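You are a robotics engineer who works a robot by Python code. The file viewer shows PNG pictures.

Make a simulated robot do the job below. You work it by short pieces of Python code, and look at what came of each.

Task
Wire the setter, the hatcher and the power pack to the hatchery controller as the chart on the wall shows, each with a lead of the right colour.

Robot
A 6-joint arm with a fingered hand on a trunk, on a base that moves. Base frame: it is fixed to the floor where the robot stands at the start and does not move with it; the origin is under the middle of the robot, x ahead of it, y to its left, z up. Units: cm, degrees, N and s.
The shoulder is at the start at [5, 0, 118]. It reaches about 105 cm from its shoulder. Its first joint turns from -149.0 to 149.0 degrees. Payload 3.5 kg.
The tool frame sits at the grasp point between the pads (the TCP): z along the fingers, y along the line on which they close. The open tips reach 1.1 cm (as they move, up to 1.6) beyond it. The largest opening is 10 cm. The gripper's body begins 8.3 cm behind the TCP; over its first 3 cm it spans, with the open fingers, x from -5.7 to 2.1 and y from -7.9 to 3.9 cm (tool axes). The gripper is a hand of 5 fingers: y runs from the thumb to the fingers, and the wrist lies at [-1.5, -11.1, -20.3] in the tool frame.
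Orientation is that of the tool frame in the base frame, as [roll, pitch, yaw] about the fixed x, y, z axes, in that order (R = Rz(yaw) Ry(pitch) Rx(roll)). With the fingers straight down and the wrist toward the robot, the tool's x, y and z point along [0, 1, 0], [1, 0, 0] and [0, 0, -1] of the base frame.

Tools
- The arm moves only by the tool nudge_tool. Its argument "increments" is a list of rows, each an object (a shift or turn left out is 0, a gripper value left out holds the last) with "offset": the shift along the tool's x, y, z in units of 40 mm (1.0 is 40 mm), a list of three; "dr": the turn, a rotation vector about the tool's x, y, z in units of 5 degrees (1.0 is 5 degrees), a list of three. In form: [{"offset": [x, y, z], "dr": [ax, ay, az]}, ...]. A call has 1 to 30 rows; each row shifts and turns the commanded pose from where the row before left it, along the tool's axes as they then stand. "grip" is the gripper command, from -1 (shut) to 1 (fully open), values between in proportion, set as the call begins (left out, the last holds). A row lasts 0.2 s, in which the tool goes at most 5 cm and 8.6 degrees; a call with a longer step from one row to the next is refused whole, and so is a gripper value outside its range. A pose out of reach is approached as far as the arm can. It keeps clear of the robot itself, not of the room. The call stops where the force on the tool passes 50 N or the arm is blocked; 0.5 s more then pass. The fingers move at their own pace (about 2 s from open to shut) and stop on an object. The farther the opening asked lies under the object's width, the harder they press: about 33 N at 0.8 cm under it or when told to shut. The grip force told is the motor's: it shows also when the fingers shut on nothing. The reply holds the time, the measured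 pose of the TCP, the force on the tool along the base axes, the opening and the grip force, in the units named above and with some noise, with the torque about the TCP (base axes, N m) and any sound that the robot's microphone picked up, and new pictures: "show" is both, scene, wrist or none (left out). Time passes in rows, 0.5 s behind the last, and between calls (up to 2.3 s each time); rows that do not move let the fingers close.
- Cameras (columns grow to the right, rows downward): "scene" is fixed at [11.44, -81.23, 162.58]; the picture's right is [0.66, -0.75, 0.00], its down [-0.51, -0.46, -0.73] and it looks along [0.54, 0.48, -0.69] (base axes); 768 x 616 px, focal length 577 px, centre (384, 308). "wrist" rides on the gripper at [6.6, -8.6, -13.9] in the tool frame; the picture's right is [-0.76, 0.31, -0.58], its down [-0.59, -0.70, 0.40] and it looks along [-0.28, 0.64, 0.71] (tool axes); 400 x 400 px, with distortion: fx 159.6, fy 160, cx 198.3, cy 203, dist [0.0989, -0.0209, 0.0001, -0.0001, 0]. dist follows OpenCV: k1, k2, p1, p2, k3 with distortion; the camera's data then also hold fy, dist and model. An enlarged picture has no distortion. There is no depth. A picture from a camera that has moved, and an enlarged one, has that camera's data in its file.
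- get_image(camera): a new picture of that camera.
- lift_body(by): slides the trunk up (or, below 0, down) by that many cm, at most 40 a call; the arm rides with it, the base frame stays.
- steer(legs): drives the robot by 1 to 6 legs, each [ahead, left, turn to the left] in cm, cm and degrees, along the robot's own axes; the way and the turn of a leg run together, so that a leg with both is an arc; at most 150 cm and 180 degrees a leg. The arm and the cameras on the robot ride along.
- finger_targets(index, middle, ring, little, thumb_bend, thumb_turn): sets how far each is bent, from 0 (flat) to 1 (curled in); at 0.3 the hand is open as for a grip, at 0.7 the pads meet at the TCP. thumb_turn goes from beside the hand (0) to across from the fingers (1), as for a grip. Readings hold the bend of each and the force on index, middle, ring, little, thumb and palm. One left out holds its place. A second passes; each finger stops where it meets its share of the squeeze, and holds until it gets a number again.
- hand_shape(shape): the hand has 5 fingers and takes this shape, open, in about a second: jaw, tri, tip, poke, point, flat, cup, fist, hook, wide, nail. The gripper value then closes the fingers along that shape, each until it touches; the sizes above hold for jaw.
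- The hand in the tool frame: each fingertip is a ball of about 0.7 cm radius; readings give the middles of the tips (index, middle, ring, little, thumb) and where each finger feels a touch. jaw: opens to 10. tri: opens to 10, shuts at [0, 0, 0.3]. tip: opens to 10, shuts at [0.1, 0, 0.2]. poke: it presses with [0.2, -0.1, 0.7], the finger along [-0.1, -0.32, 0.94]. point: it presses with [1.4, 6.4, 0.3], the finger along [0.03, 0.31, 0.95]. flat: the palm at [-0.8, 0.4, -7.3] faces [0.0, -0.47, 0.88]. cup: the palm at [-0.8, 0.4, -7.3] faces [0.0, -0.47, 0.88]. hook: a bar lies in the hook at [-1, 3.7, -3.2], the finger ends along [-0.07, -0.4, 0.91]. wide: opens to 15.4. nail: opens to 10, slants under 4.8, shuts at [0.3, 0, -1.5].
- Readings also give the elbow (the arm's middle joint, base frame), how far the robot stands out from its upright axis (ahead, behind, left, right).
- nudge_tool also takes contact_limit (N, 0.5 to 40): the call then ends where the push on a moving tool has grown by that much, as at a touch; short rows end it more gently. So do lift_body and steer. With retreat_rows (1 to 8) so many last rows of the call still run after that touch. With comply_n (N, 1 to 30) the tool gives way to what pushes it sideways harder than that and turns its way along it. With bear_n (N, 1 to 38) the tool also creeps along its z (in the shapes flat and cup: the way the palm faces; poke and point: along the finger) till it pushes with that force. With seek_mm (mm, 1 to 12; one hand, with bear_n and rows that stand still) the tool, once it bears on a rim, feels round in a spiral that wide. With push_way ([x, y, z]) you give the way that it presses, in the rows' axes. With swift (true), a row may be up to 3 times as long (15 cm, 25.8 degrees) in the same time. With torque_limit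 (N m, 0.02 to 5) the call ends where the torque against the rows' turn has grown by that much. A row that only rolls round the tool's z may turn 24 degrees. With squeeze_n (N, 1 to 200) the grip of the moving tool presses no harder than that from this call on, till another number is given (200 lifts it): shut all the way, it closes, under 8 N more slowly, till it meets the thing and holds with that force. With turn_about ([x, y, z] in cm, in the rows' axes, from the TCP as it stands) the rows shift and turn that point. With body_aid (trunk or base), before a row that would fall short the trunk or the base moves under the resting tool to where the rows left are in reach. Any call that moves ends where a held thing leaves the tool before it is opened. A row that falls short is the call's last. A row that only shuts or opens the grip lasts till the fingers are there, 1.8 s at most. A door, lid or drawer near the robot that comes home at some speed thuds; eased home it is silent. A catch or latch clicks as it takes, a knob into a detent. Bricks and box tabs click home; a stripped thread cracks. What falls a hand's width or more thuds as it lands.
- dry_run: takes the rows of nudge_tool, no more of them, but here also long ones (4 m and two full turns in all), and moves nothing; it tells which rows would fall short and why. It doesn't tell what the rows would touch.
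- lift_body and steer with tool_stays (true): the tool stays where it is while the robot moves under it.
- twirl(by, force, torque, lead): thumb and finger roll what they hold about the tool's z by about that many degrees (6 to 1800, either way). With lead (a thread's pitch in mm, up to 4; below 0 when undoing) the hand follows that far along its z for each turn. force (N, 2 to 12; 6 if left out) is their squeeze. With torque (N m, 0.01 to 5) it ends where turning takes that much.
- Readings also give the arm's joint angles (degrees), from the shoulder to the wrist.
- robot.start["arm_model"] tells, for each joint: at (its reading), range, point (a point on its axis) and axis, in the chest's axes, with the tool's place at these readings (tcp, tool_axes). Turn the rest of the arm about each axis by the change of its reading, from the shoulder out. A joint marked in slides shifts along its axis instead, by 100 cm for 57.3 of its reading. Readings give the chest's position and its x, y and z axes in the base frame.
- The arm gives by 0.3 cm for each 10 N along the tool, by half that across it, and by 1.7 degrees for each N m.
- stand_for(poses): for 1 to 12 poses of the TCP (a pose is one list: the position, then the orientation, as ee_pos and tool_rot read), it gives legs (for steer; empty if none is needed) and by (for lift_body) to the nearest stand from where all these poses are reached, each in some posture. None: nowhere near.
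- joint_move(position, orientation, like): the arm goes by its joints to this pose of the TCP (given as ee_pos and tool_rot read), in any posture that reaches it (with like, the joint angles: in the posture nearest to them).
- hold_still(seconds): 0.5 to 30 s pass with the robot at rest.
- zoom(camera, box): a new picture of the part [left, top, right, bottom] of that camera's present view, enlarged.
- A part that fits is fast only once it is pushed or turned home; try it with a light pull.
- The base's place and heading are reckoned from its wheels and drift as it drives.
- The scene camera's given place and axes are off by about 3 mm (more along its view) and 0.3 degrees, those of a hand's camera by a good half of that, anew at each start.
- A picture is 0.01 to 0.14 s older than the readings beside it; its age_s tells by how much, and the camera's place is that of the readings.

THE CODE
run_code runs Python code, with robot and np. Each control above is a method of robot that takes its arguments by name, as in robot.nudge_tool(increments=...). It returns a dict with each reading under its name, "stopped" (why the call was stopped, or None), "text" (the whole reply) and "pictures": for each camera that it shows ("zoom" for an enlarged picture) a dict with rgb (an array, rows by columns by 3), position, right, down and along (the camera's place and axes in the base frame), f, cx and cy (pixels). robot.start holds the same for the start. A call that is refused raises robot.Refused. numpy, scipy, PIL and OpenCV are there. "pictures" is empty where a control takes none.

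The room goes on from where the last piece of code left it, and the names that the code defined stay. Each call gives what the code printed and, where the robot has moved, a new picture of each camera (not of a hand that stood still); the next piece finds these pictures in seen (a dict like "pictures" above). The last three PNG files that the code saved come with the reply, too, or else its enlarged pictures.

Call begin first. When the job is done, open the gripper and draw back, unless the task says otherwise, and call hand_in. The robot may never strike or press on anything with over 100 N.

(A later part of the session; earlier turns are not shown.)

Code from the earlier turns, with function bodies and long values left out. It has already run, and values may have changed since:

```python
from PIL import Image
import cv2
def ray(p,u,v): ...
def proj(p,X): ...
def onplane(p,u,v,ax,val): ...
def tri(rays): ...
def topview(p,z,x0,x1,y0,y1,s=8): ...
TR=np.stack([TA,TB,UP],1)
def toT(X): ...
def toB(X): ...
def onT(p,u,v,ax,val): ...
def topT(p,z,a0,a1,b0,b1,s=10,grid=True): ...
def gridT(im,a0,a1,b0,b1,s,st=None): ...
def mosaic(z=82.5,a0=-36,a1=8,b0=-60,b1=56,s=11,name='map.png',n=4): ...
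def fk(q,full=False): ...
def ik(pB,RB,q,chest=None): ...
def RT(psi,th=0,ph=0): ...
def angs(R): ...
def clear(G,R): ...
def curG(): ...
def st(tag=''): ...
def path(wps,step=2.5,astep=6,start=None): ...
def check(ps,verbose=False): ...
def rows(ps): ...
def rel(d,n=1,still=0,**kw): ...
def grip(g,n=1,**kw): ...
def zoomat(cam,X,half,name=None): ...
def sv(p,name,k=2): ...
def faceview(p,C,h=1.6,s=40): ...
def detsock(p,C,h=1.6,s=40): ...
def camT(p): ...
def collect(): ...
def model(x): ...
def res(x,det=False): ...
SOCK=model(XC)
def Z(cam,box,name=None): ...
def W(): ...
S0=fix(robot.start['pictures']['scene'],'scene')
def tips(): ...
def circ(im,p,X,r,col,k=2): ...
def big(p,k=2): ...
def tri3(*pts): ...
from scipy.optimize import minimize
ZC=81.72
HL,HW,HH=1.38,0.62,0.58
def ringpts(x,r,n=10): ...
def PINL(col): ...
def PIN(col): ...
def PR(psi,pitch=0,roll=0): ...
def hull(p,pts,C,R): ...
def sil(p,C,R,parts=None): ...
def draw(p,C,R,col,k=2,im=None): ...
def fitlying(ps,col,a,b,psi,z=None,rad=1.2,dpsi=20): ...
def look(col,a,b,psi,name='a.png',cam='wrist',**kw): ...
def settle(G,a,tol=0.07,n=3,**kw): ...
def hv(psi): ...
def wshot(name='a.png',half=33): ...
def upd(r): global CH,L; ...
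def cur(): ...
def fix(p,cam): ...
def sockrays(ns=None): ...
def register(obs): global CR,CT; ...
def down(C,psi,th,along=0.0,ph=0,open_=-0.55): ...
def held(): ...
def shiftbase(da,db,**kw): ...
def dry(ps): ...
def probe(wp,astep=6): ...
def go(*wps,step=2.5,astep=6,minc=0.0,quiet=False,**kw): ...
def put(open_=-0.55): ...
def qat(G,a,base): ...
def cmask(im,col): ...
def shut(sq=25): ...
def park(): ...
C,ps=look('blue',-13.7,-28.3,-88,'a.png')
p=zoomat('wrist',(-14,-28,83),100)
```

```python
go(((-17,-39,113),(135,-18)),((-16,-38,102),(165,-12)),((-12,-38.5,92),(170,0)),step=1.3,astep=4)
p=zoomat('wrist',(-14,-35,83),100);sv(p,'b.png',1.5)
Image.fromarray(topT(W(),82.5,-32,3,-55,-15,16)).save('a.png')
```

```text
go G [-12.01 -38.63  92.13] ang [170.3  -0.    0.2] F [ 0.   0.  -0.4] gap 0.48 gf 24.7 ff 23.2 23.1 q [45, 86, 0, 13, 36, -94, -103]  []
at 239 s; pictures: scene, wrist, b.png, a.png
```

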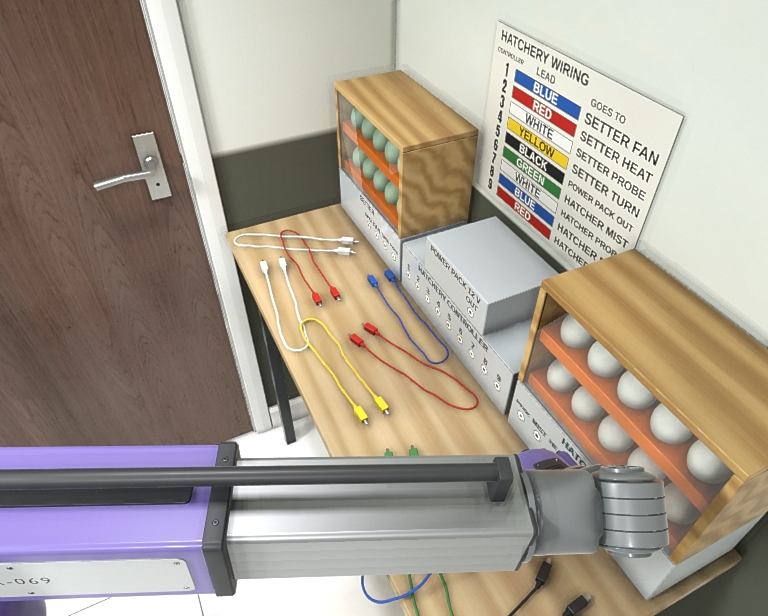

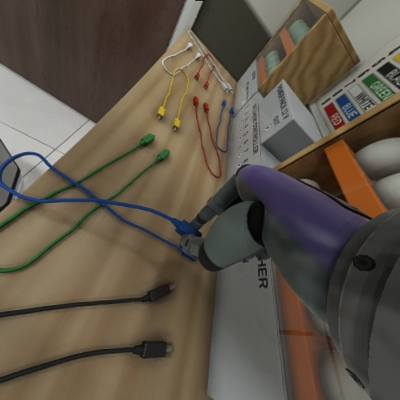

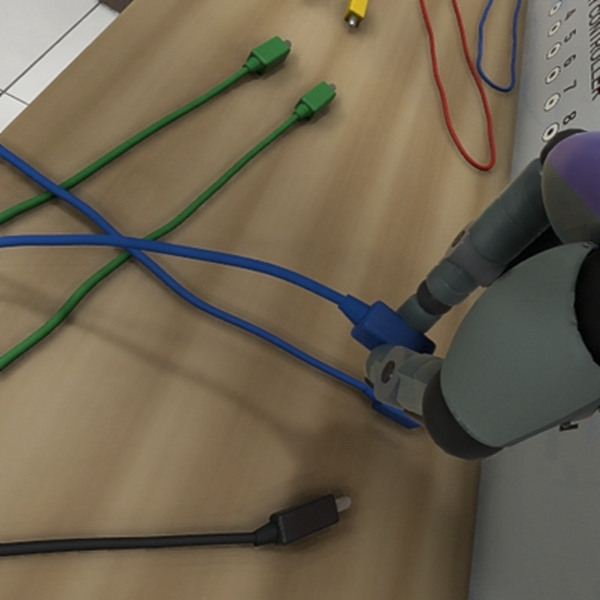

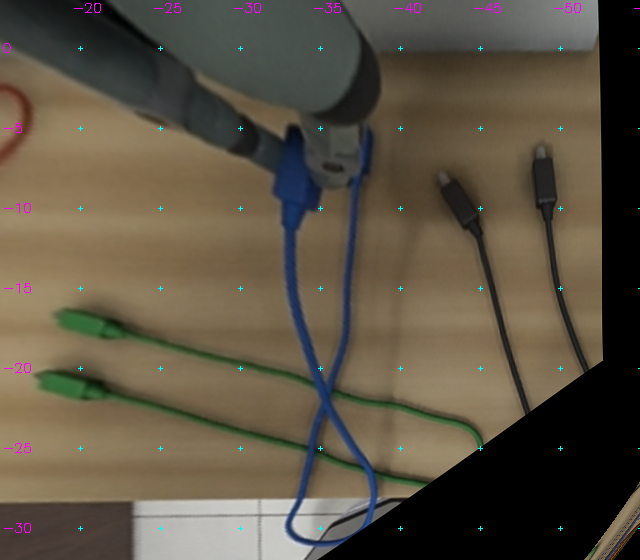

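```python
go(((-9.5,-33,87),(172,3)),((-9,-33,84),(172,5)),step=1,astep=4)
put()
go(((-13,-33,91),(165,-8)),((-16,-30,91),(100,-5)),((-15,-26,90),(80,20)),quiet=True)
shiftbase(-3,14)
obs=sockrays()
go(((-18,-23,88),(75,30)));obs+=sockrays()
register(obs)
C,ps=look('green',-17.3,-20,75,'a.png')
Image.fromarray(topT(W(),82.5,-32,3,-55,-5,16)).save('b.png')
```

```text
go G [ -8.76 -32.73  83.93] ang [171.8   4.8   0. ] F [-0.5  0.2  0.9] gap 0.51 gf 24.9 ff 23.8 23.7 q [39, 80, 0, 16, 36, -90, -100]  []
put G [ -8.64 -32.89  82.9 ] ang [171.7   4.9   0. ] F [ 0.1 -0.7  0.5] gap 0.51 gf 24.8 ff 23.7 23.9 q [39, 79, 0, 16, 36, -90, -100] STOP stopped in row 14: the force on the tool changed by as much as was asked; the commanded pose now lies on the row's line, as far along as the tool got []
up G [ -8.78 -32.98  86.42] ang [171.7   4.9   0.1] F [-0.6  0.2  0.1] gap 2.29 gf 0.0 ff 0.0 0.0 q [39, 82, 0, 15, 36, -92, -99]  []
base G [-18.22 -11.43  90.32] ang [80.2 20.1 -0.1] F [ 0.3  0.1 -0.2] gap 2.29 gf 0.0 ff 0.0 0.0 q [33, 80, 0, 2, 24, -44, -6]  []
[-7.03, -16.84, -0.3] [-85.65 -10.59 117.99]
go G [-17.88 -23.14  87.83] ang [74.7 30.3  0.2] F [0.5 0.8 0.5] gap 2.29 gf 0.1 ff 0.0 0.1 q [48, 77, 0, 4, 42, -48, -20]  []
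reg [-0.09  0.45  0.08] rms 0.104 ['1', '2', '3', '4', '5', '6', '7', '8', '9', 'PP', '4', '5', '6', '7', '8', '9', 'PP', 'hPROBE', 'hMIST', 'hHEAT', 'hFAN']
look wrist green [-17.32 -19.92  82.3 ] 72.3 fill 0.79
at 256 s; pictures: scene, wrist, a.png, b.png
```

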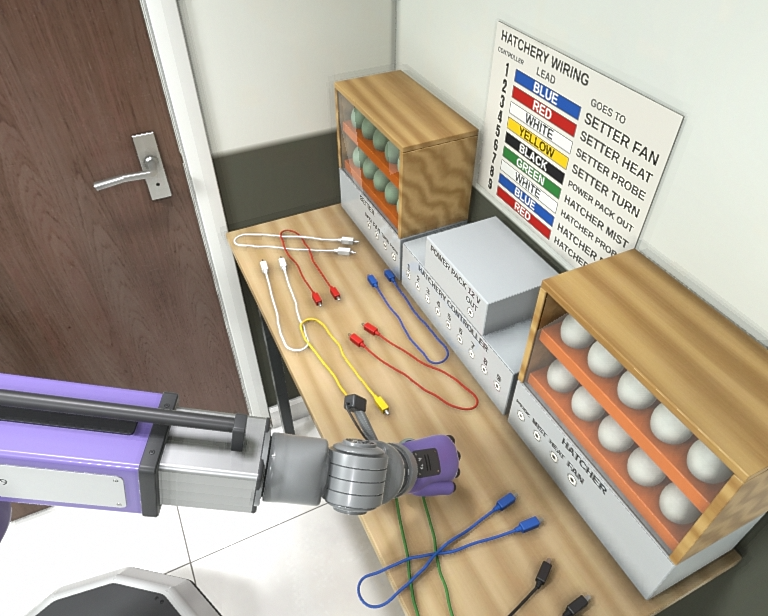

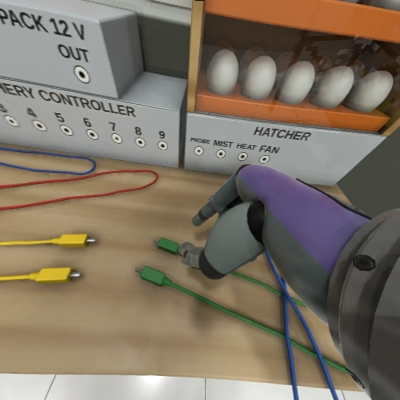

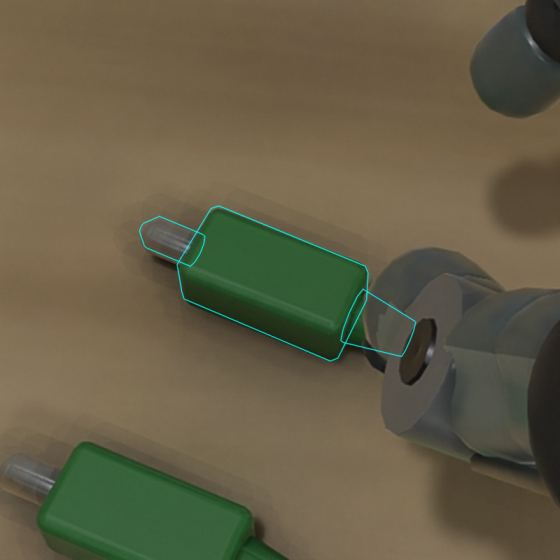

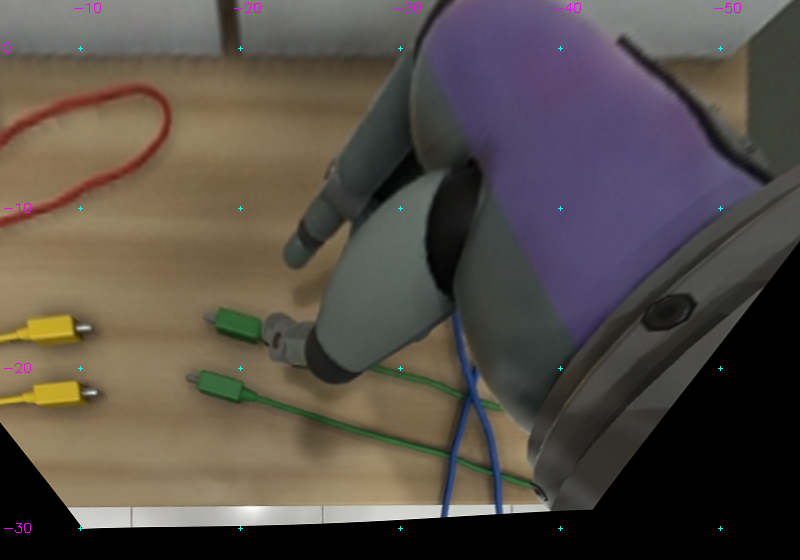

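```python
go(((-20,-24,88),(75,30)),quiet=True)
C,ps=look('green',-21,-19,72,'a.png')
down(C,ps,32,along=-0.1);shut(30)
rel((0,0,3),n=6);st('lift');print(held())
p=wshot('b.png')
```

```text
look wrist green [-21.27 -18.73  82.3 ] 72.6 fill 0.88
down G [-21.14 -18.92  82.98] ang [72.8 31.6  0. ] F [-0.5 -0.4  2.4] gap 2.16 gf 0.0 ff 0.1 2.8 q [45, 70, 0, 3, 47, -40, -23] STOP stopped in row 10: the force on the tool changed by as much as was asked; the commanded pose now lies on the row's line, as far along as the tool got []
shut G [-20.82 -18.82  82.99] ang [72.7 31.6 -0.2] F [-0.8  0.1  2. ] gap 1.2 gf 13.7 ff 21.6 21.6 q [45, 70, 0, 3, 47, -40, -23]  []
  tips [0.06, 1.46, 0.26] [0.23, -0.61, 0.2]
lift G [-20.92 -18.86  86.07] ang [72.7 31.6 -0.2] F [-0.3  0.1 -0.6] gap 1.51 gf 13.4 ff 11.1 11.1 q [45, 73, 0, 2, 44, -42, -20]  []
True
at 266 s; pictures: scene, wrist, a.png, b.png
```

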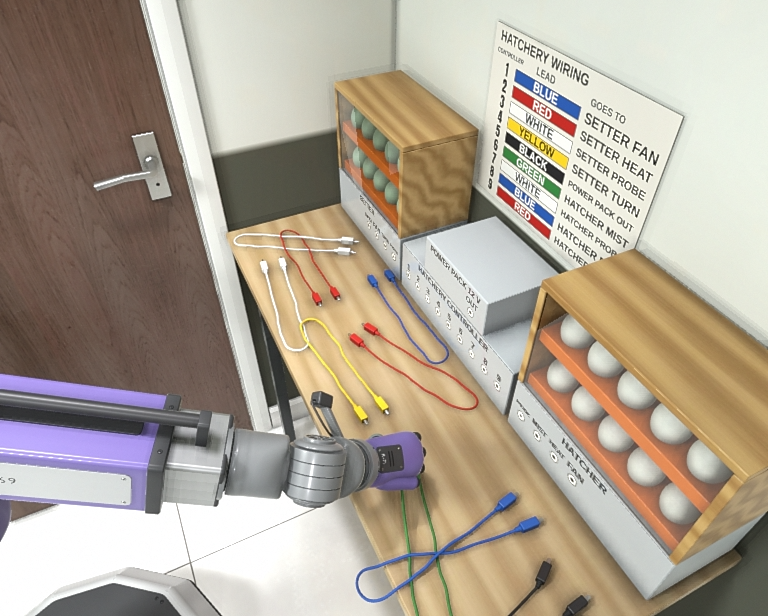

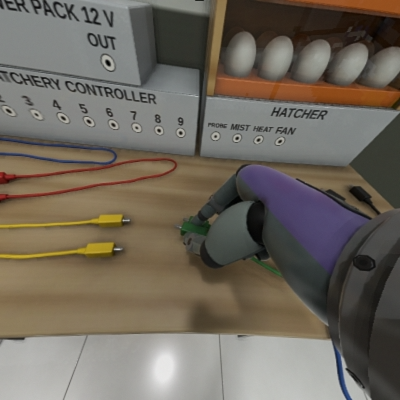

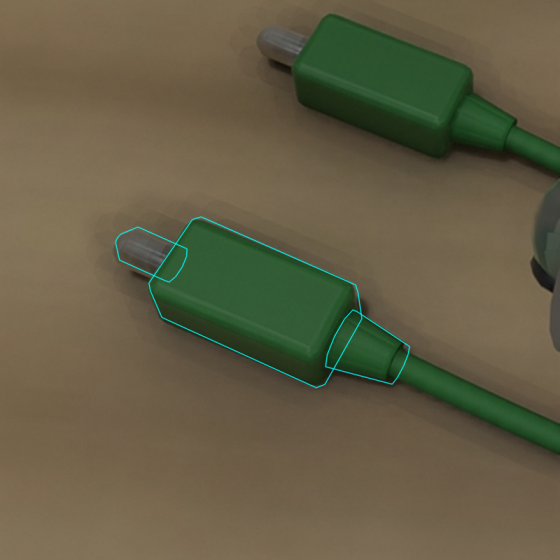

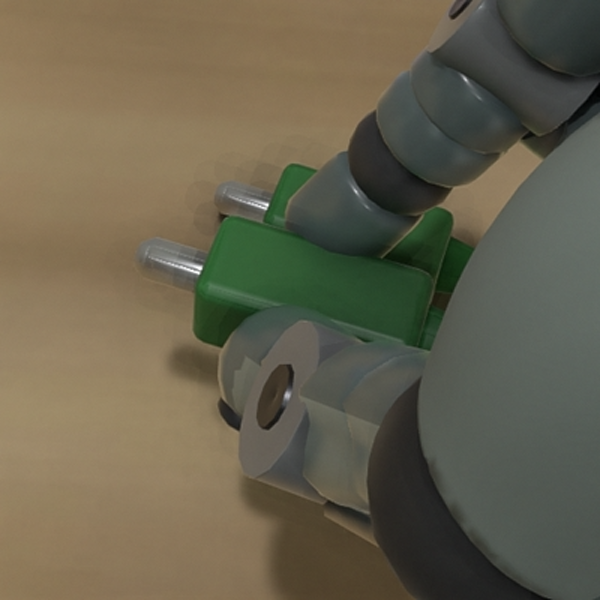

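```python
go(((-14,-8,87),(60,32)),((-8,-4,87.2),(15,32)),((-5.5,-4,87.2),(0,32)),step=1.2,astep=4)
pw=zoomat('wrist',curG()[0]+[2,0,-0.3],40);sv(pw,'a.png')
ps_=zoomat('scene',curG()[0]+[2,0,-0.3],35,'b.png');print(L['fingertips'])
```

```text
go G [-5.39 -4.13 87.13] ang [-0.  32.   0.1] F [ 0.2 -0.4 -0.2] gap 1.24 gf 13.3 ff 10.3 10.1 q [9, 78, 0, 11, -48, -66, 130]  []
[[0.03, 1.41, 0.35], [-0.83, -1.66, -4.85], [-2.26, -1.9, -5.55], [-3.26, -1.64, -6.26], [0.16, -0.84, 0.3]]
at 272 s; pictures: scene, wrist, a.png, b.png
```

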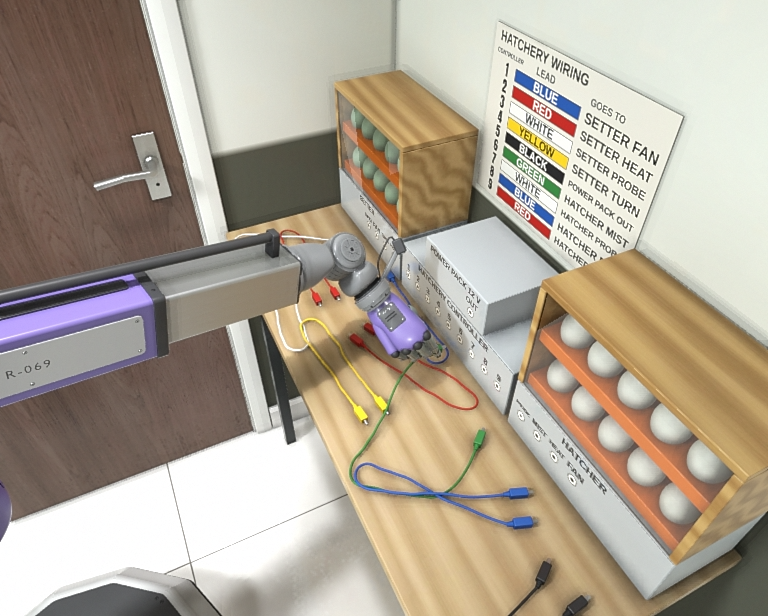

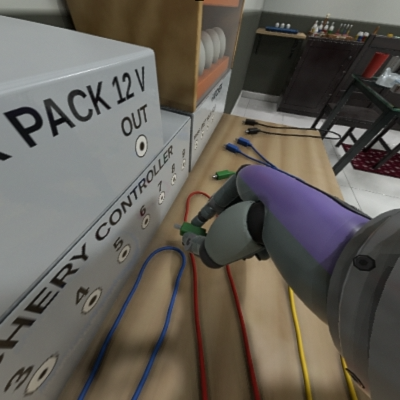

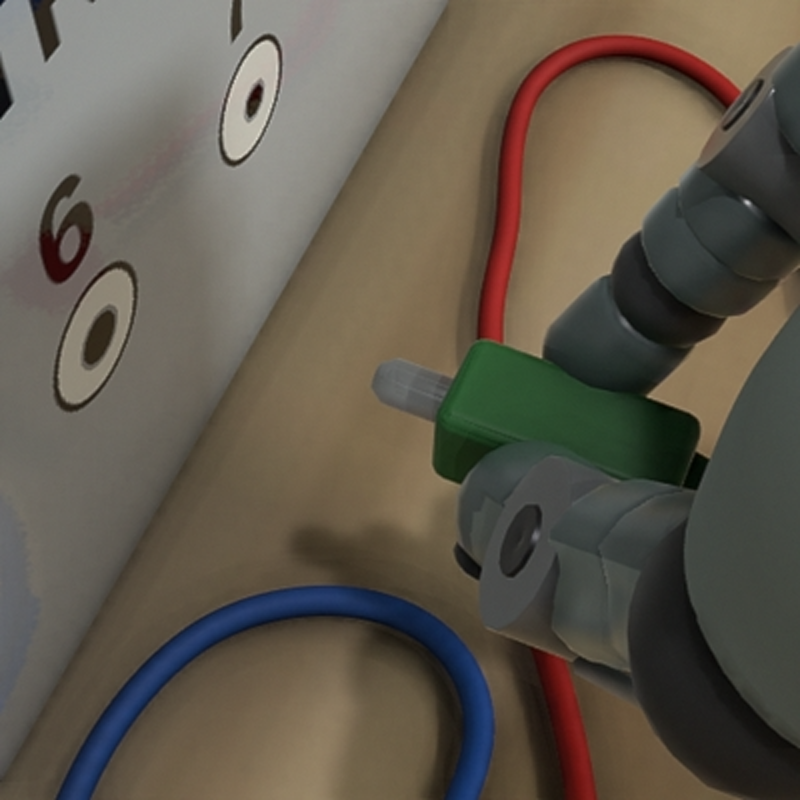

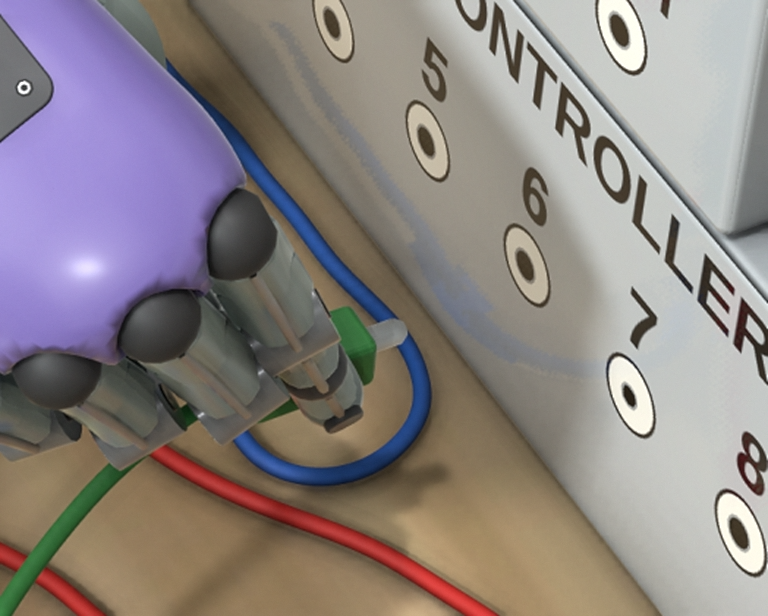

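```python
def anchor(p,n):
    D=detsock(p,SOCK[n])
    if D is None: return p,None
    q=dict(p);q['position']=p['position']+TR@(SOCK[n]-D);return q,D-SOCK[n]
def wmask(p,col):
    m=cmask(p['rgb'],col);f=p['rgb'].astype(np.float32)+1
    wood=np.clip((f[...,0]/f[...,2]-1.25)/0.2,0,1)*(1-m)
    return m-0.12*(1-m)-0.7*wood
def fithand(views,col,C0,psi0,pit0=0,prior=(0.5,0.35,0.35)):
    ms=[wmask(p,col) for p in views];sc=[(p['f']/np.linalg.norm(toB(C0)-p['position']))**2 for p in views]
    def f(x):
        C=C0+x[:3];R=PR(psi0+x[3]*20,pit0+x[4]*20,x[5]*20);s=0
        for p,m,k in zip(views,ms,sc): s+=(sil(p,C,R).astype(np.float32)*m).sum()/255/k
        return -s+0.01*(np.sum((x[:3]/prior)**2)+(x[3]*20/8)**2+(x[4]*20/6)**2+(x[5]*20/6)**2)
    x=np.zeros(6)
    for st_ in(0.25,0.1,0.05):
        r=minimize(f,x,method='Nelder-Mead',options=dict(initial_simplex=x+np.r_[np.zeros((1,6)),np.eye(6)*st_],xatol=0.004,fatol=2e-4,maxfev=500));x=r.x
    return C0+x[:3],(psi0+x[3]*20,pit0+x[4]*20,x[5]*20)
def crop(p,X,hcm):
    u,v=proj(p,toB(X));h=int(hcm*p['f']/np.linalg.norm(toB(X)-p['position']));H,Wd=p['rgb'].shape[:2]
    x0,y0=int(max(0,u-h)),int(max(0,v-h));q=dict(p);q['rgb']=np.ascontiguousarray(p['rgb'][y0:int(min(H,v+h)),x0:int(min(Wd,u+h))]);q['cx']=p['cx']-x0;q['cy']=p['cy']-y0;return q
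def pinch():
    t=tips();return (t[0]+t[1])/2
OFFH=np.array([0.,0.2,-0.6])
def aimshow(views,C,R,col,n,name):
    ims=[]
    for p in views:
        k=500/p['rgb'].shape[0];im=cv2.resize(p['rgb'],None,fx=k,fy=k,interpolation=cv2.INTER_CUBIC);draw(p,C,R,col,k,im)
        tip=C+R[:,0]*PINL(col);hit=np.array([SOCK[n][0],tip[1],tip[2]])
        u,v=proj(p,toB(hit))*k;cv2.drawMarker(im,(int(u),int(v)),(255,0,255),cv2.MARKER_CROSS,8,1);ims.append(im)
    Image.fromarray(np.concatenate(ims,1)).save(name)
def aim(col,n,th=32,name='a.png',scene=True):
    global AIM
    G,a=curG();mid=(G+SOCK[n])/2;mid[0]-=0.5
    pw,dw=anchor(zoomat('wrist',mid,42),n);ps_,ds=anchor(zoomat('scene',mid,50),n)
    C0=pinch()+OFFH
    vs=[pw,ps_] if scene else [pw]
    C,an=fithand([crop(p,C0,2.9) for p in vs],col,C0,a[0],a[1]-th);R=PR(*an)
    tip=C+R[:,0]*PINL(col)
    aimshow([pw,crop(ps_,mid,5)],C,R,col,n,name)
    print('aim',n,'anchors',dw,ds,'C-pinch',C-pinch(),'ang',np.round(an,1),'tip-sock',tip-SOCK[n])
    AIM=dict(pw=pw,ps=ps_,C=C,an=an,tip=tip,G=G,a=a,n=n,col=col);return tip-SOCK[n]
aim('green','6',th=31.6)
print(tri([ray(AIM['pw'],*proj(AIM['pw'],toB(AIM['tip']))),ray(ps_,407,329)]))
X,e=tri([ray(anchor(pw,'6')[0],373/2,381/2),ray(anchor(ps_,'6')[0],407,328)]);print(toT(X)-SOCK['6'],e)
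```

```text
aim 6 anchors [0.   0.07 0.16] [ 0.    0.02 -0.01] C-pinch [-0.04  0.12 -0.41] ang [-11.6 -11.6  -3.2] tip-sock [-3.21 -0.78 -0.12]
(array([ 71.31, -43.16,  86.54]), [0.04, 0.04])
[-3.12 -0.53  0.07] [0.01, 0.01]
at 272 s; pictures: a.png
```

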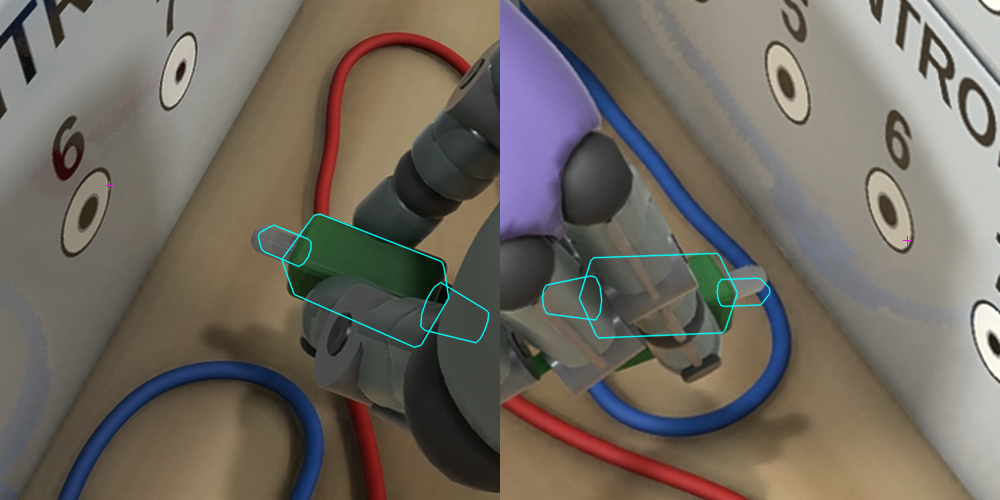

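```python
def masks(p,col):
    m=cmask(p['rgb'],col);f=cv2.GaussianBlur(p['rgb'],(0,0),0.8).astype(np.float32)+1
    rb=f[...,0]/f[...,2];sat=f.max(2)/f.min(2)
    wood=np.clip((rb-1.25)/0.2,0,1)*(1-m)
    gray=np.clip((1.38-sat)/0.16,0,1)
    return m-0.1*(1-m)-0.5*wood,2*gray-1
def fithand(views,col,C0,psi0,pit0=0,prior=(0.5,0.35,0.35),tips_=None):
    ms=[masks(p,col) for p in views];sc=[(p['f']/np.linalg.norm(toB(C0)-p['position']))**2 for p in views]
    pin=PIN(col)
    def f(x):
        C=C0+x[:3];R=PR(psi0+x[3]*20,pit0+x[4]*20,x[5]*20);s=0
        for p,(m,g),k in zip(views,ms,sc):
            B=sil(p,C,R).astype(np.float32)/255;P=sil(p,C,R,[pin]).astype(np.float32)/255
            s+=((B*m).sum()+1.5*(P*(1-B)*g).sum())/k
        if tips_ is not None: s-=10*np.sum((C+R[:,0]*PINL(col)-tips_)**2)
        return -s+0.015*(np.sum((x[:3]/prior)**2)+(x[3]*20/7)**2+(x[4]*20/5)**2+(x[5]*20/5)**2)
    x=np.zeros(6)
    for st_ in(0.25,0.12,0.06):
        r=minimize(f,x,method='Nelder-Mead',options=dict(initial_simplex=x+np.r_[np.zeros((1,6)),np.eye(6)*st_],xatol=0.004,fatol=2e-4,maxfev=500));x=r.x
    return C0+x[:3],(psi0+x[3]*20,pit0+x[4]*20,x[5]*20)
OFFH=np.array([0.,0.15,-0.5])
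aim('green','6',th=31.6)
```

```text
aim 6 anchors [0.   0.07 0.15] [ 0.    0.02 -0.01] C-pinch [-0.08  0.   -0.6 ] ang [-3.4 -0.7 -3.5] tip-sock [-3.16 -0.59  0.13]
at 272 s; pictures: a.png
```

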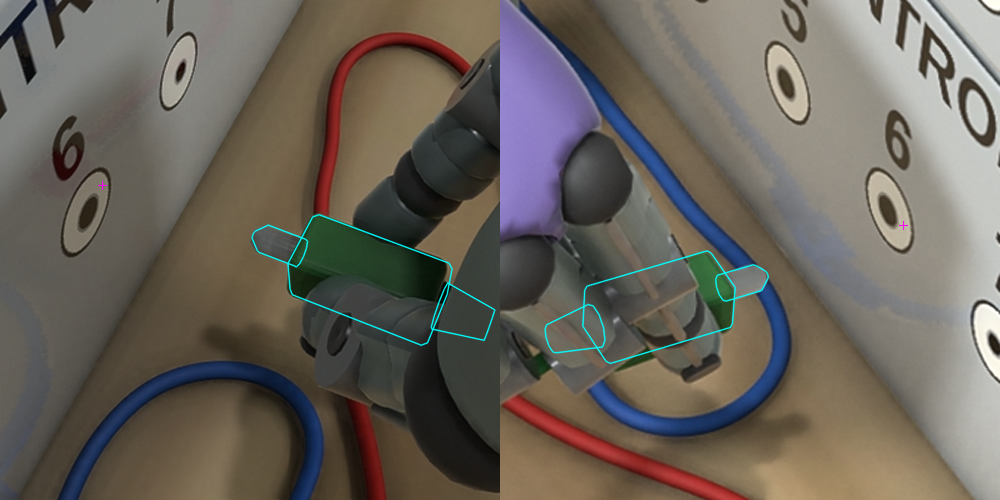

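```python
def tipnow():
    G,a=curG();R0=RT(*AIM['a']);return G+RT(*a)@R0.T@(AIM['tip']-AIM['G'])
def lineup(da=-0.5,db=0,dz=0,rot=True,tol=0.05):
    n=AIM['n'];a=AIM['a'].copy()
    if rot:
        a[0]+=np.clip(0.3-AIM['an'][0],-12,12)*0.85;a[1]+=np.clip(-AIM['an'][1],-3,8)*0.7
    off=RT(*a)@RT(*AIM['a']).T@(AIM['tip']-AIM['G']);T=SOCK[n]+[da,db,dz]
    if tipnow()[0]<T[0]-1.2: go((T-off-[0.8,0,0],a),step=0.5,astep=2,quiet=True,minc=-0.5)
    for i in range(5):
        e=T-tipnow()
        if np.abs(e[1:]).max()<tol and abs(e[0])<0.2:break
        if i==0: go((T-off,a),step=0.3,astep=2,quiet=True,minc=-0.5)
        else: rel(e*0.8,n=2)
    print('lineup',tipnow()-SOCK[n],curG()[1])
def closeup(n=None,name='b.png'):
    n=n or AIM['n'];X=SOCK[n]+[-1,0,0];ims=[]
    for cam,h in(('wrist',33),('scene',25)):
        p,d=zoomat(cam,X,h),None
        q=crop(p,X,2.6);k=450/q['rgb'].shape[0];ims.append(cv2.resize(q['rgb'],(450,450),interpolation=cv2.INTER_CUBIC))
    Image.fromarray(np.concatenate(ims,1)).save(name)
lineup();closeup()
```

```text
lineup [-0.44  0.01 -0.1 ] [ 3.23 32.3   0.17]
at 278 s; pictures: scene, wrist, b.png
```

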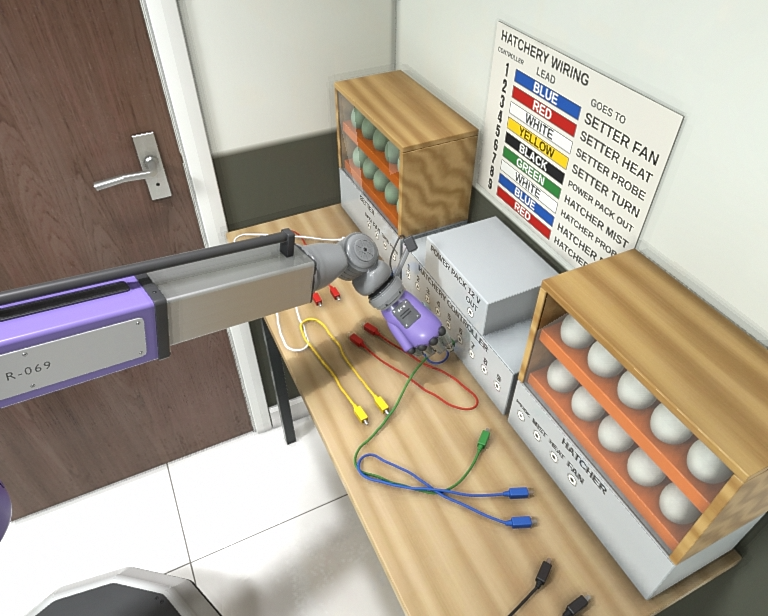

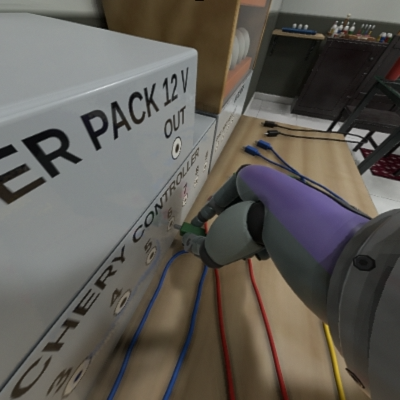

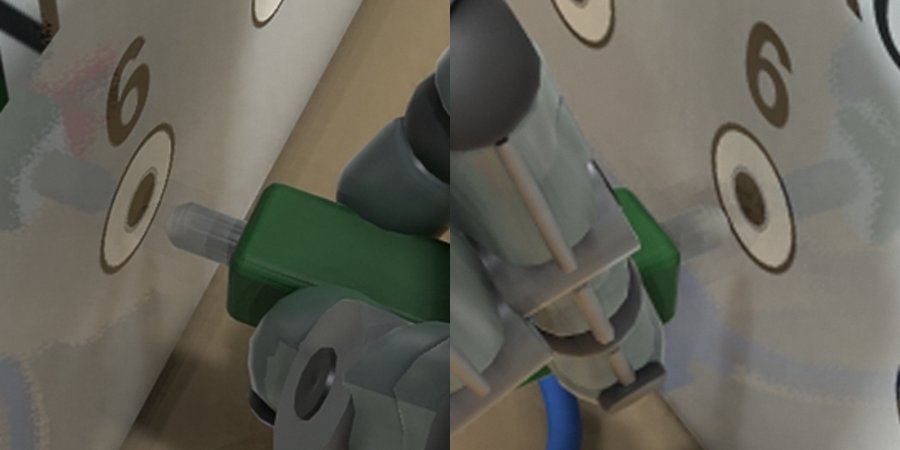

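```python
def rep(tag):
    print(tag,'tip',tipnow()-SOCK[AIM['n']],'F',(np.array(L.get('mean force') or L['contact_force'])@TR).round(1),'ff',L['finger forces'][0],L['finger forces'][4],'tips',L['fingertips'][0],L['fingertips'][4],(L['stopped'] or '')[:40],[l for l in L['text'].split('\n') if 'click' in l.lower() or 'sound' in l.lower()])
rel((0.1,0,0.1),n=1);rep('pre')
rel((1.5,0,0),n=20,contact_limit=6);rep('push')
print(L['text'])
closeup()
```

```text
pre tip [-0.22 -0.07  0.06] F [ 0.2 -0.1 -1.3] ff 9.9 9.7 tips [0.03, 1.41, 0.35] [0.13, -0.81, 0.28]  []
push tip [ 0.52 -0.09  0.13] F [-3.1 -0.1  0.6] ff 25.9 26.5 tips [0.1, 1.25, 0.29] [-0.03, -0.81, 0.21] stopped in row 19: the force on the tool []
time_s: 282.9
ee_pos: [72.52, -43.6, 87.34]
tool_rot: [-179.8, -32.4, -19.9]
contact_force: [-2.9, 1.1, 0.6]
moment: [0.0, 0.0, 0.0]
finger_gap: 1.32
gripper_force: 29.9
shape: tip
bend: [0.66, 1.0, 1.0, 1.0, 0.7, 1.0]
finger forces: [25.9, 0.1, 0.0, 0.0, 26.5, 0.0]
fingertips: [[0.1, 1.25, 0.29], [-0.83, -1.66, -4.85], [-2.26, -1.9, -5.55], [-3.26, -1.64, -6.26], [-0.03, -0.81, 0.21]]
touch: [[0.07, 0.97, 0.29], -, -, -, [-0.01, -0.32, 0.13]]
joint angles: [10.1, 78.2, 0.0, 12.4, -48.0, -62.9, 127.5]
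elbow: [55.07, -27.42, 105.68]
joints allow a turn about the tool's z of: [70.0, -80.0]
trunk travel left (down, up): [-67.5, 3.5]
robot x, y, heading: [-7.03, -16.86, -0.3]
stands out: [82.6, 33.8, 31.5, 31.4]
chest position: [-7.06, -16.75, 117.98]
chest axes: [[1.0, -0.0058, -0.0007], [0.0058, 1.0, -0.0005], [0.0007, 0.0005, 1.0]]
stopped in row 19: the force on the tool changed by as much as was asked; the commanded pose now lies on the row's line, as far along as the tool got
at 283 s; pictures: scene, wrist, b.png
```

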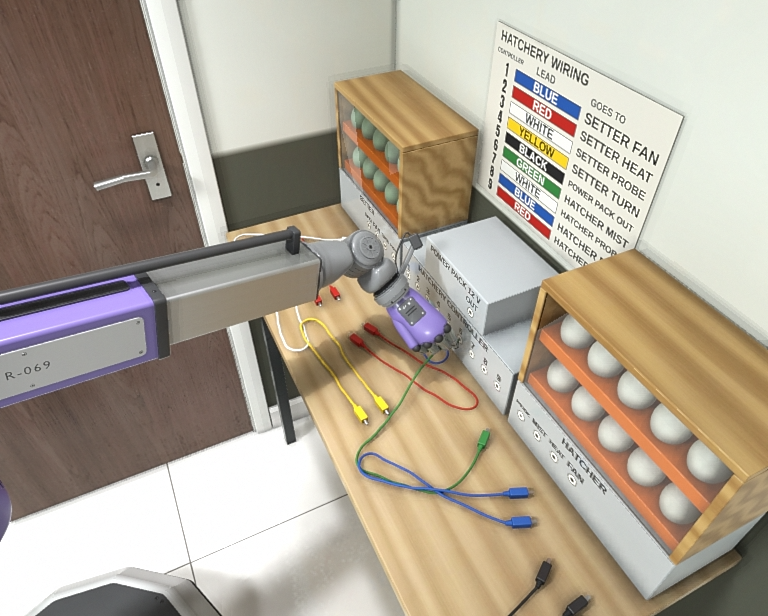

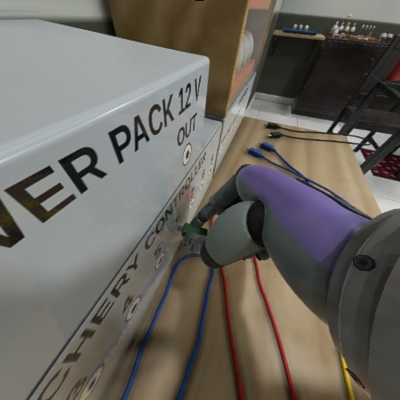

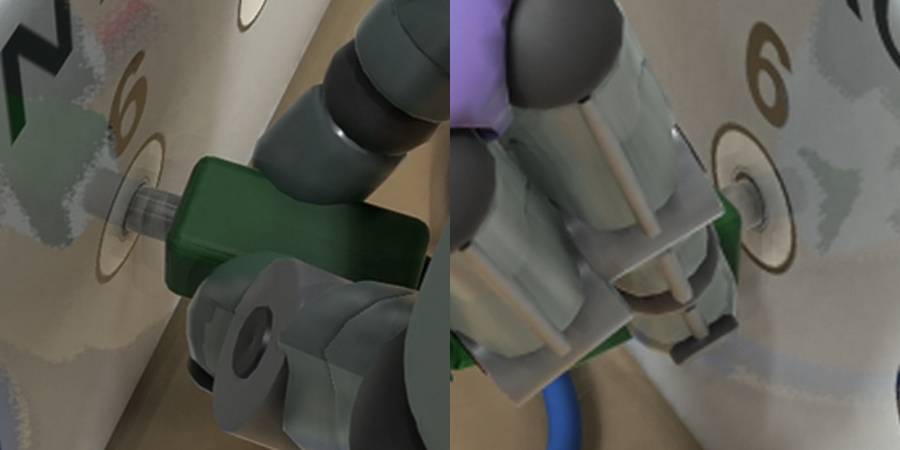

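```python
for i in range(4):
    rel((0.3,0,0),n=3,still=3,contact_limit=14);rep('push')
    if (np.array(L.get('mean force') or L['contact_force'])@TR)[0]<-14: break
print([l for l in L['text'].split('\n')][-4:])
closeup()
```

```text
push tip [0.59 0.12 0.23] F [-7.9 -0.9  1.1] ff 26.4 25.7 tips [0.1, 1.25, 0.29] [-0.03, -0.81, 0.21]  []
push tip [ 0.86 -0.11  0.11] F [-12.3  -0.4   1.6] ff 26.2 26.4 tips [0.1, 1.25, 0.29] [-0.03, -0.81, 0.21]  []
push tip [1.02 0.09 0.2 ] F [-10.9   0.9   2.4] ff 25.4 26.1 tips [0.1, 1.25, 0.29] [0.15, -0.78, 0.26]  []
push tip [1.07 0.06 0.2 ] F [-14.8   2.    1.4] ff 24.2 26.2 tips [0.1, 1.25, 0.29] [0.15, -0.78, 0.26]  []
['robot x, y, heading: [-7.04, -16.85, -0.3]', 'stands out: [83.1, 33.8, 31.5, 31.4]', 'chest position: [-7.08, -16.69, 117.98]', 'chest axes: [[1.0, -0.0058, 0.0003], [0.0058, 1.0, -0.001], [-0.0003, 0.001, 1.0]]']
at 289 s; pictures: scene, wrist, b.png
```

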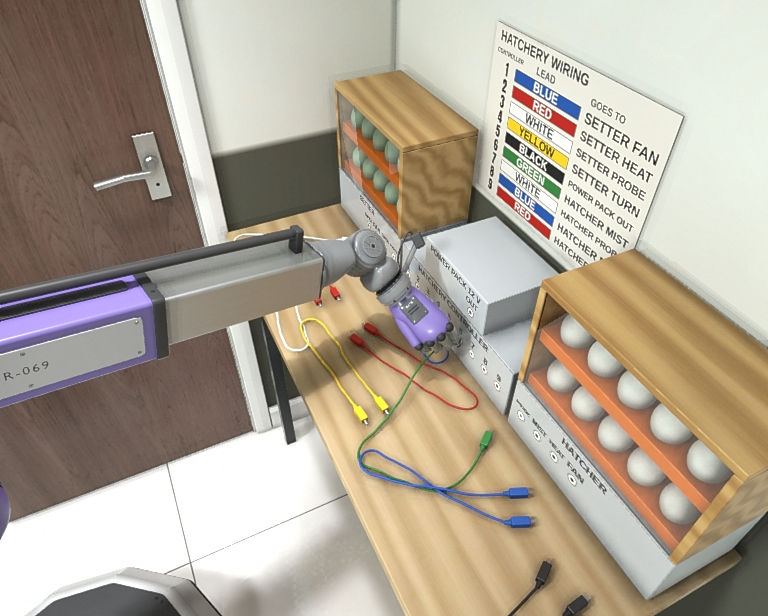

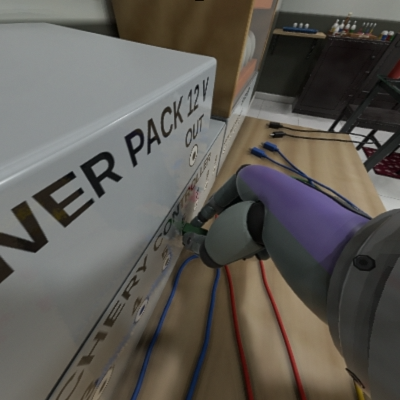

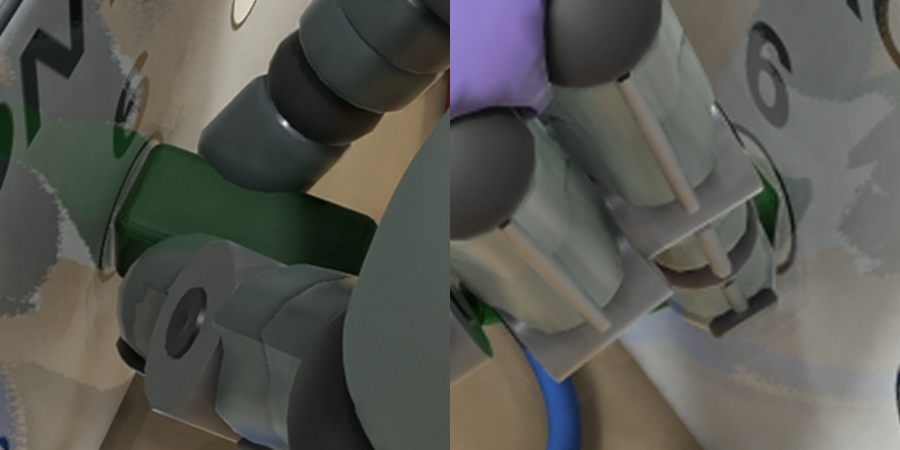

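```python
def Fa(): return (np.array(L.get('mean force') or L['contact_force'])@TR)
rel((0.25,0,0),n=3,still=3);rep('more')
def unload(target=0.0):
    for i in range(6):
        F=Fa();e=F-[target,0,0]
        if abs(e[0])<1.3 and np.abs(e[1:]).max()<2:break
        rel(np.clip(e*[0.022,0.015,0.015],-0.35,0.35),n=2,still=3)
unload();rep('unloaded')
unload(3.5);rep('pull')
unload(-6);rep('back')
unload();rep('unloaded')
closeup(name='a.png')
grip(-0.58,n=3);rep('open')
rel((-1.2,0,2.5),n=6);rel((-2,0,2),n=3);st()
closeup()
```

```text
more tip [1.41 0.02 0.26] F [-16.7   2.8   2.6] ff 27.6 31.2 tips [0.1, 1.25, 0.29] [-0.18, -0.73, 0.19]  []
unloaded tip [1.13 0.13 0.1 ] F [1.5 1.6 0.4] ff 25.3 27.2 tips [0.1, 1.44, 0.32] [0.23, -0.72, 0.3]  []
pull tip [0.98 0.18 0.16] F [3.5 1.6 1.6] ff 26.2 27.3 tips [0.1, 1.44, 0.32] [0.23, -0.72, 0.3]  []
back tip [1.25 0.12 0.21] F [-5.7 -1.7 -0.1] ff 27.1 25.3 tips [0.06, 1.28, 0.3] [0.11, -0.83, 0.33]  []
unloaded tip [1.18 0.06 0.15] F [-0.6 -0.3  1.4] ff 10.5 10.3 tips [0.08, 1.37, 0.31] [0.2, -0.84, 0.36]  []
open tip [1.12 0.02 0.14] F [-0.1 -0.3  0.7] ff 0.0 0.0 tips [0.1, 1.86, 0.37] [0.03, -1.94, 0.26]  []
 G [-4.15 -3.49 91.42] ang [ 3.1 32.8  0.3] F [-0.4 -0.6  0.1] gap 2.17 gf 0.0 ff 0.0 0.1 q [9, 81, 0, 10, -47, -65, 126]  []
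at 314 s; pictures: scene, wrist, a.png, b.png
```

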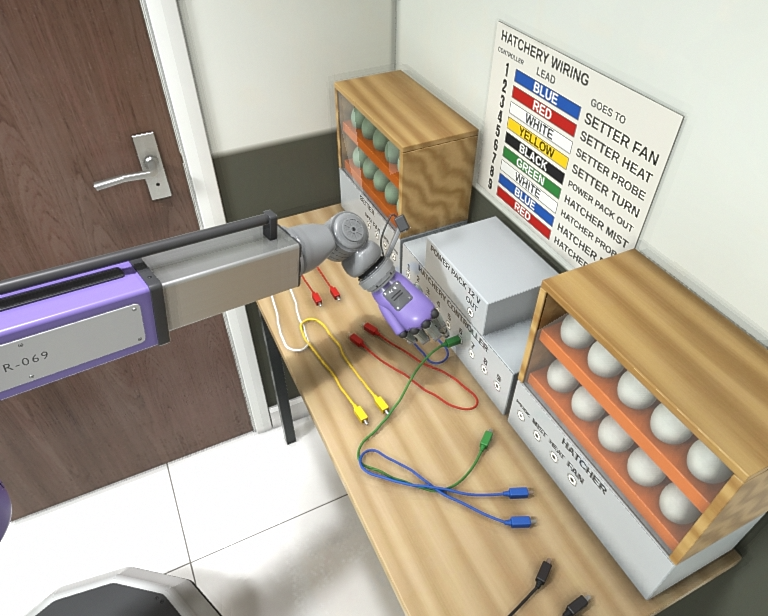

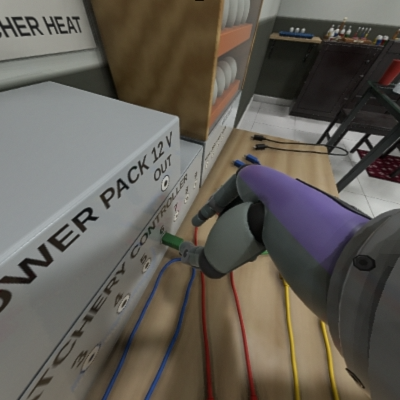

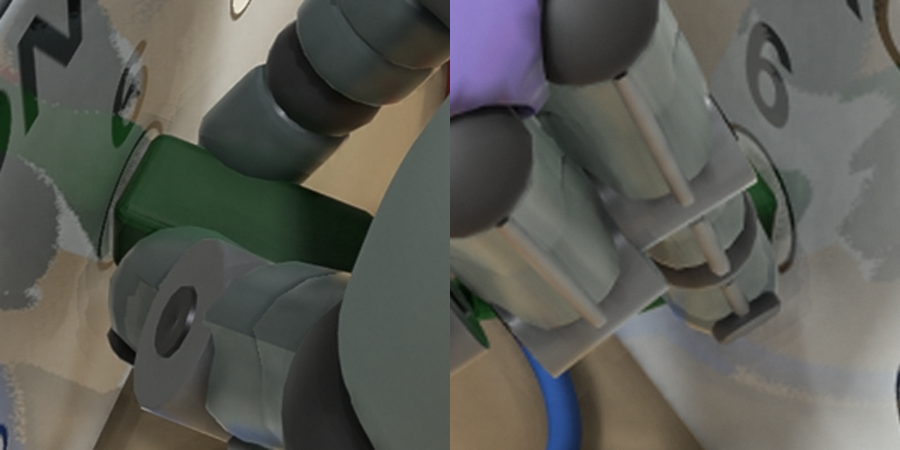

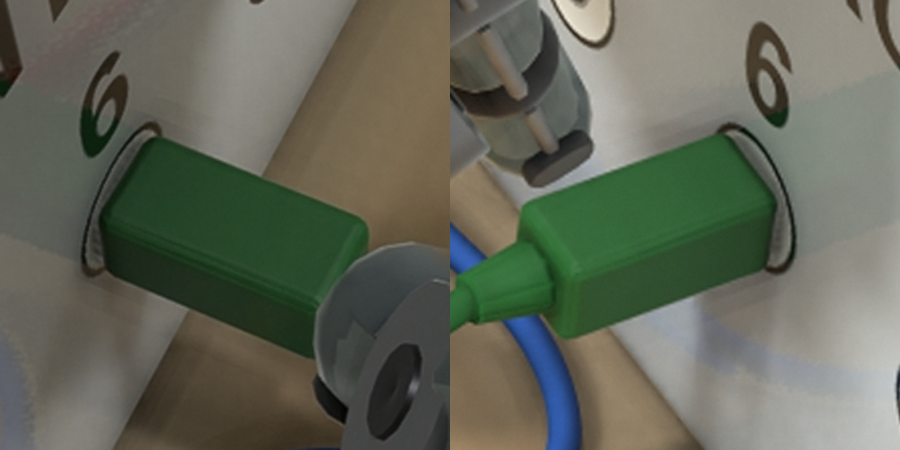

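```python
def seat(n,col,show=None):
    p=crop(zoomat('scene',SOCK[n]+[-1.5,0,0],50),SOCK[n]+[-1.5,0,0],3);m=cmask(p['rgb'],col)-0.5
    def f(x): return -(sil(p,SOCK[n]+[-HL-x[0],x[1],0],PR(0.3,0,x[2]*20)).astype(np.float32)*m).sum()/255/1000+3*x[1]**2
    r=minimize(f,np.zeros(3),method='Nelder-Mead',options=dict(initial_simplex=np.r_[np.zeros((1,3)),np.eye(3)*0.15],xatol=0.003,fatol=1e-4))
    im=draw(p,SOCK[n]+[-HL-r.x[0],r.x[1],0],PR(0.3,0,r.x[2]*20),col,2)
    if show:Image.fromarray(im).save(show)
    print('seat',n,col,'gap %.2f side %.2f roll %.0f'%(r.x[0],r.x[1],r.x[2]*20));return im
def sfind(col,u,v,u2,v2):
    X=onT(S0,u,v,2,ZC+HH);Y=onT(S0,u2,v2,2,ZC+HH);psi=np.degrees(np.arctan2(Y[1]-X[1],Y[0]-X[0]))
    return look(col,X[0],X[1],psi,None,cam='scene')
def pick(col,C,ps,th=32,rev=False,along=-0.1,ph=0,sq=30,via=[],lift=3,h=88,open_=-0.55):
    global TH
    psi=ps+180 if rev else ps
    if psi>230:psi-=360
    H=np.array(C)-hv(psi)*4.5+hv(psi+90)*0.7;H[2]=h
    go(*via,(H,(psi,th,ph)),quiet=True)
    C2,ps2=look(col,C[0],C[1],ps,'a.png',rad=0.6,dpsi=10)
    if np.linalg.norm(C2-C)>1.2 or abs(ps2-ps)>15: raise Exception('plug not as expected')
    down(C2,psi+ps2-ps,th,along=along,ph=ph,open_=open_);TH=curG()[1][1];shut(sq)
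    if lift: rel((0,0,lift),n=6);st('lift')
    print('held',held());wshot('b.png');return held()
C,ps=sfind('green',486,440,489,431)
pick('green',C,ps,via=[((-8,-10,93),(10,32))])
seat('6','green','c.png');
```

```text
look scene green [ -5.33 -22.09  82.3 ] 38.7 fill 0.93
look wrist green [ -5.35 -21.69  82.3 ] 36.7 fill 0.93
down G [ -5.26 -21.71  83.02] ang [36.3 32.1  0.5] F [ 0.1 -0.6  2.9] gap 2.15 gf 0.0 ff 0.0 2.7 q [34, 73, 0, 9, -11, -27, 61] STOP stopped in row 10: the force on the tool changed by as much as was asked; the commanded pose now lies on the row's line, as far along as the tool got []
shut G [ -5.2  -21.82  82.94] ang [36.5 32.1  0.4] F [ 0.3 -0.2  1.9] gap 0.79 gf 23.0 ff 16.1 16.2 q [34, 73, 0, 9, -12, -27, 62]  []
  tips [0.12, 1.5, 0.31] [0.08, -0.69, 0.2]
lift G [ -5.3  -21.84  86.04] ang [36.3 32.1  0.4] F [ 0.1  0.9 -0.3] gap 1.17 gf 13.5 ff 13.0 12.9 q [34, 76, 0, 8, -10, -29, 60]  []
held True
seat 6 green gap 0.00 side 0.03 roll 10
at 328 s; pictures: scene, wrist, a.png, b.png, c.png
```

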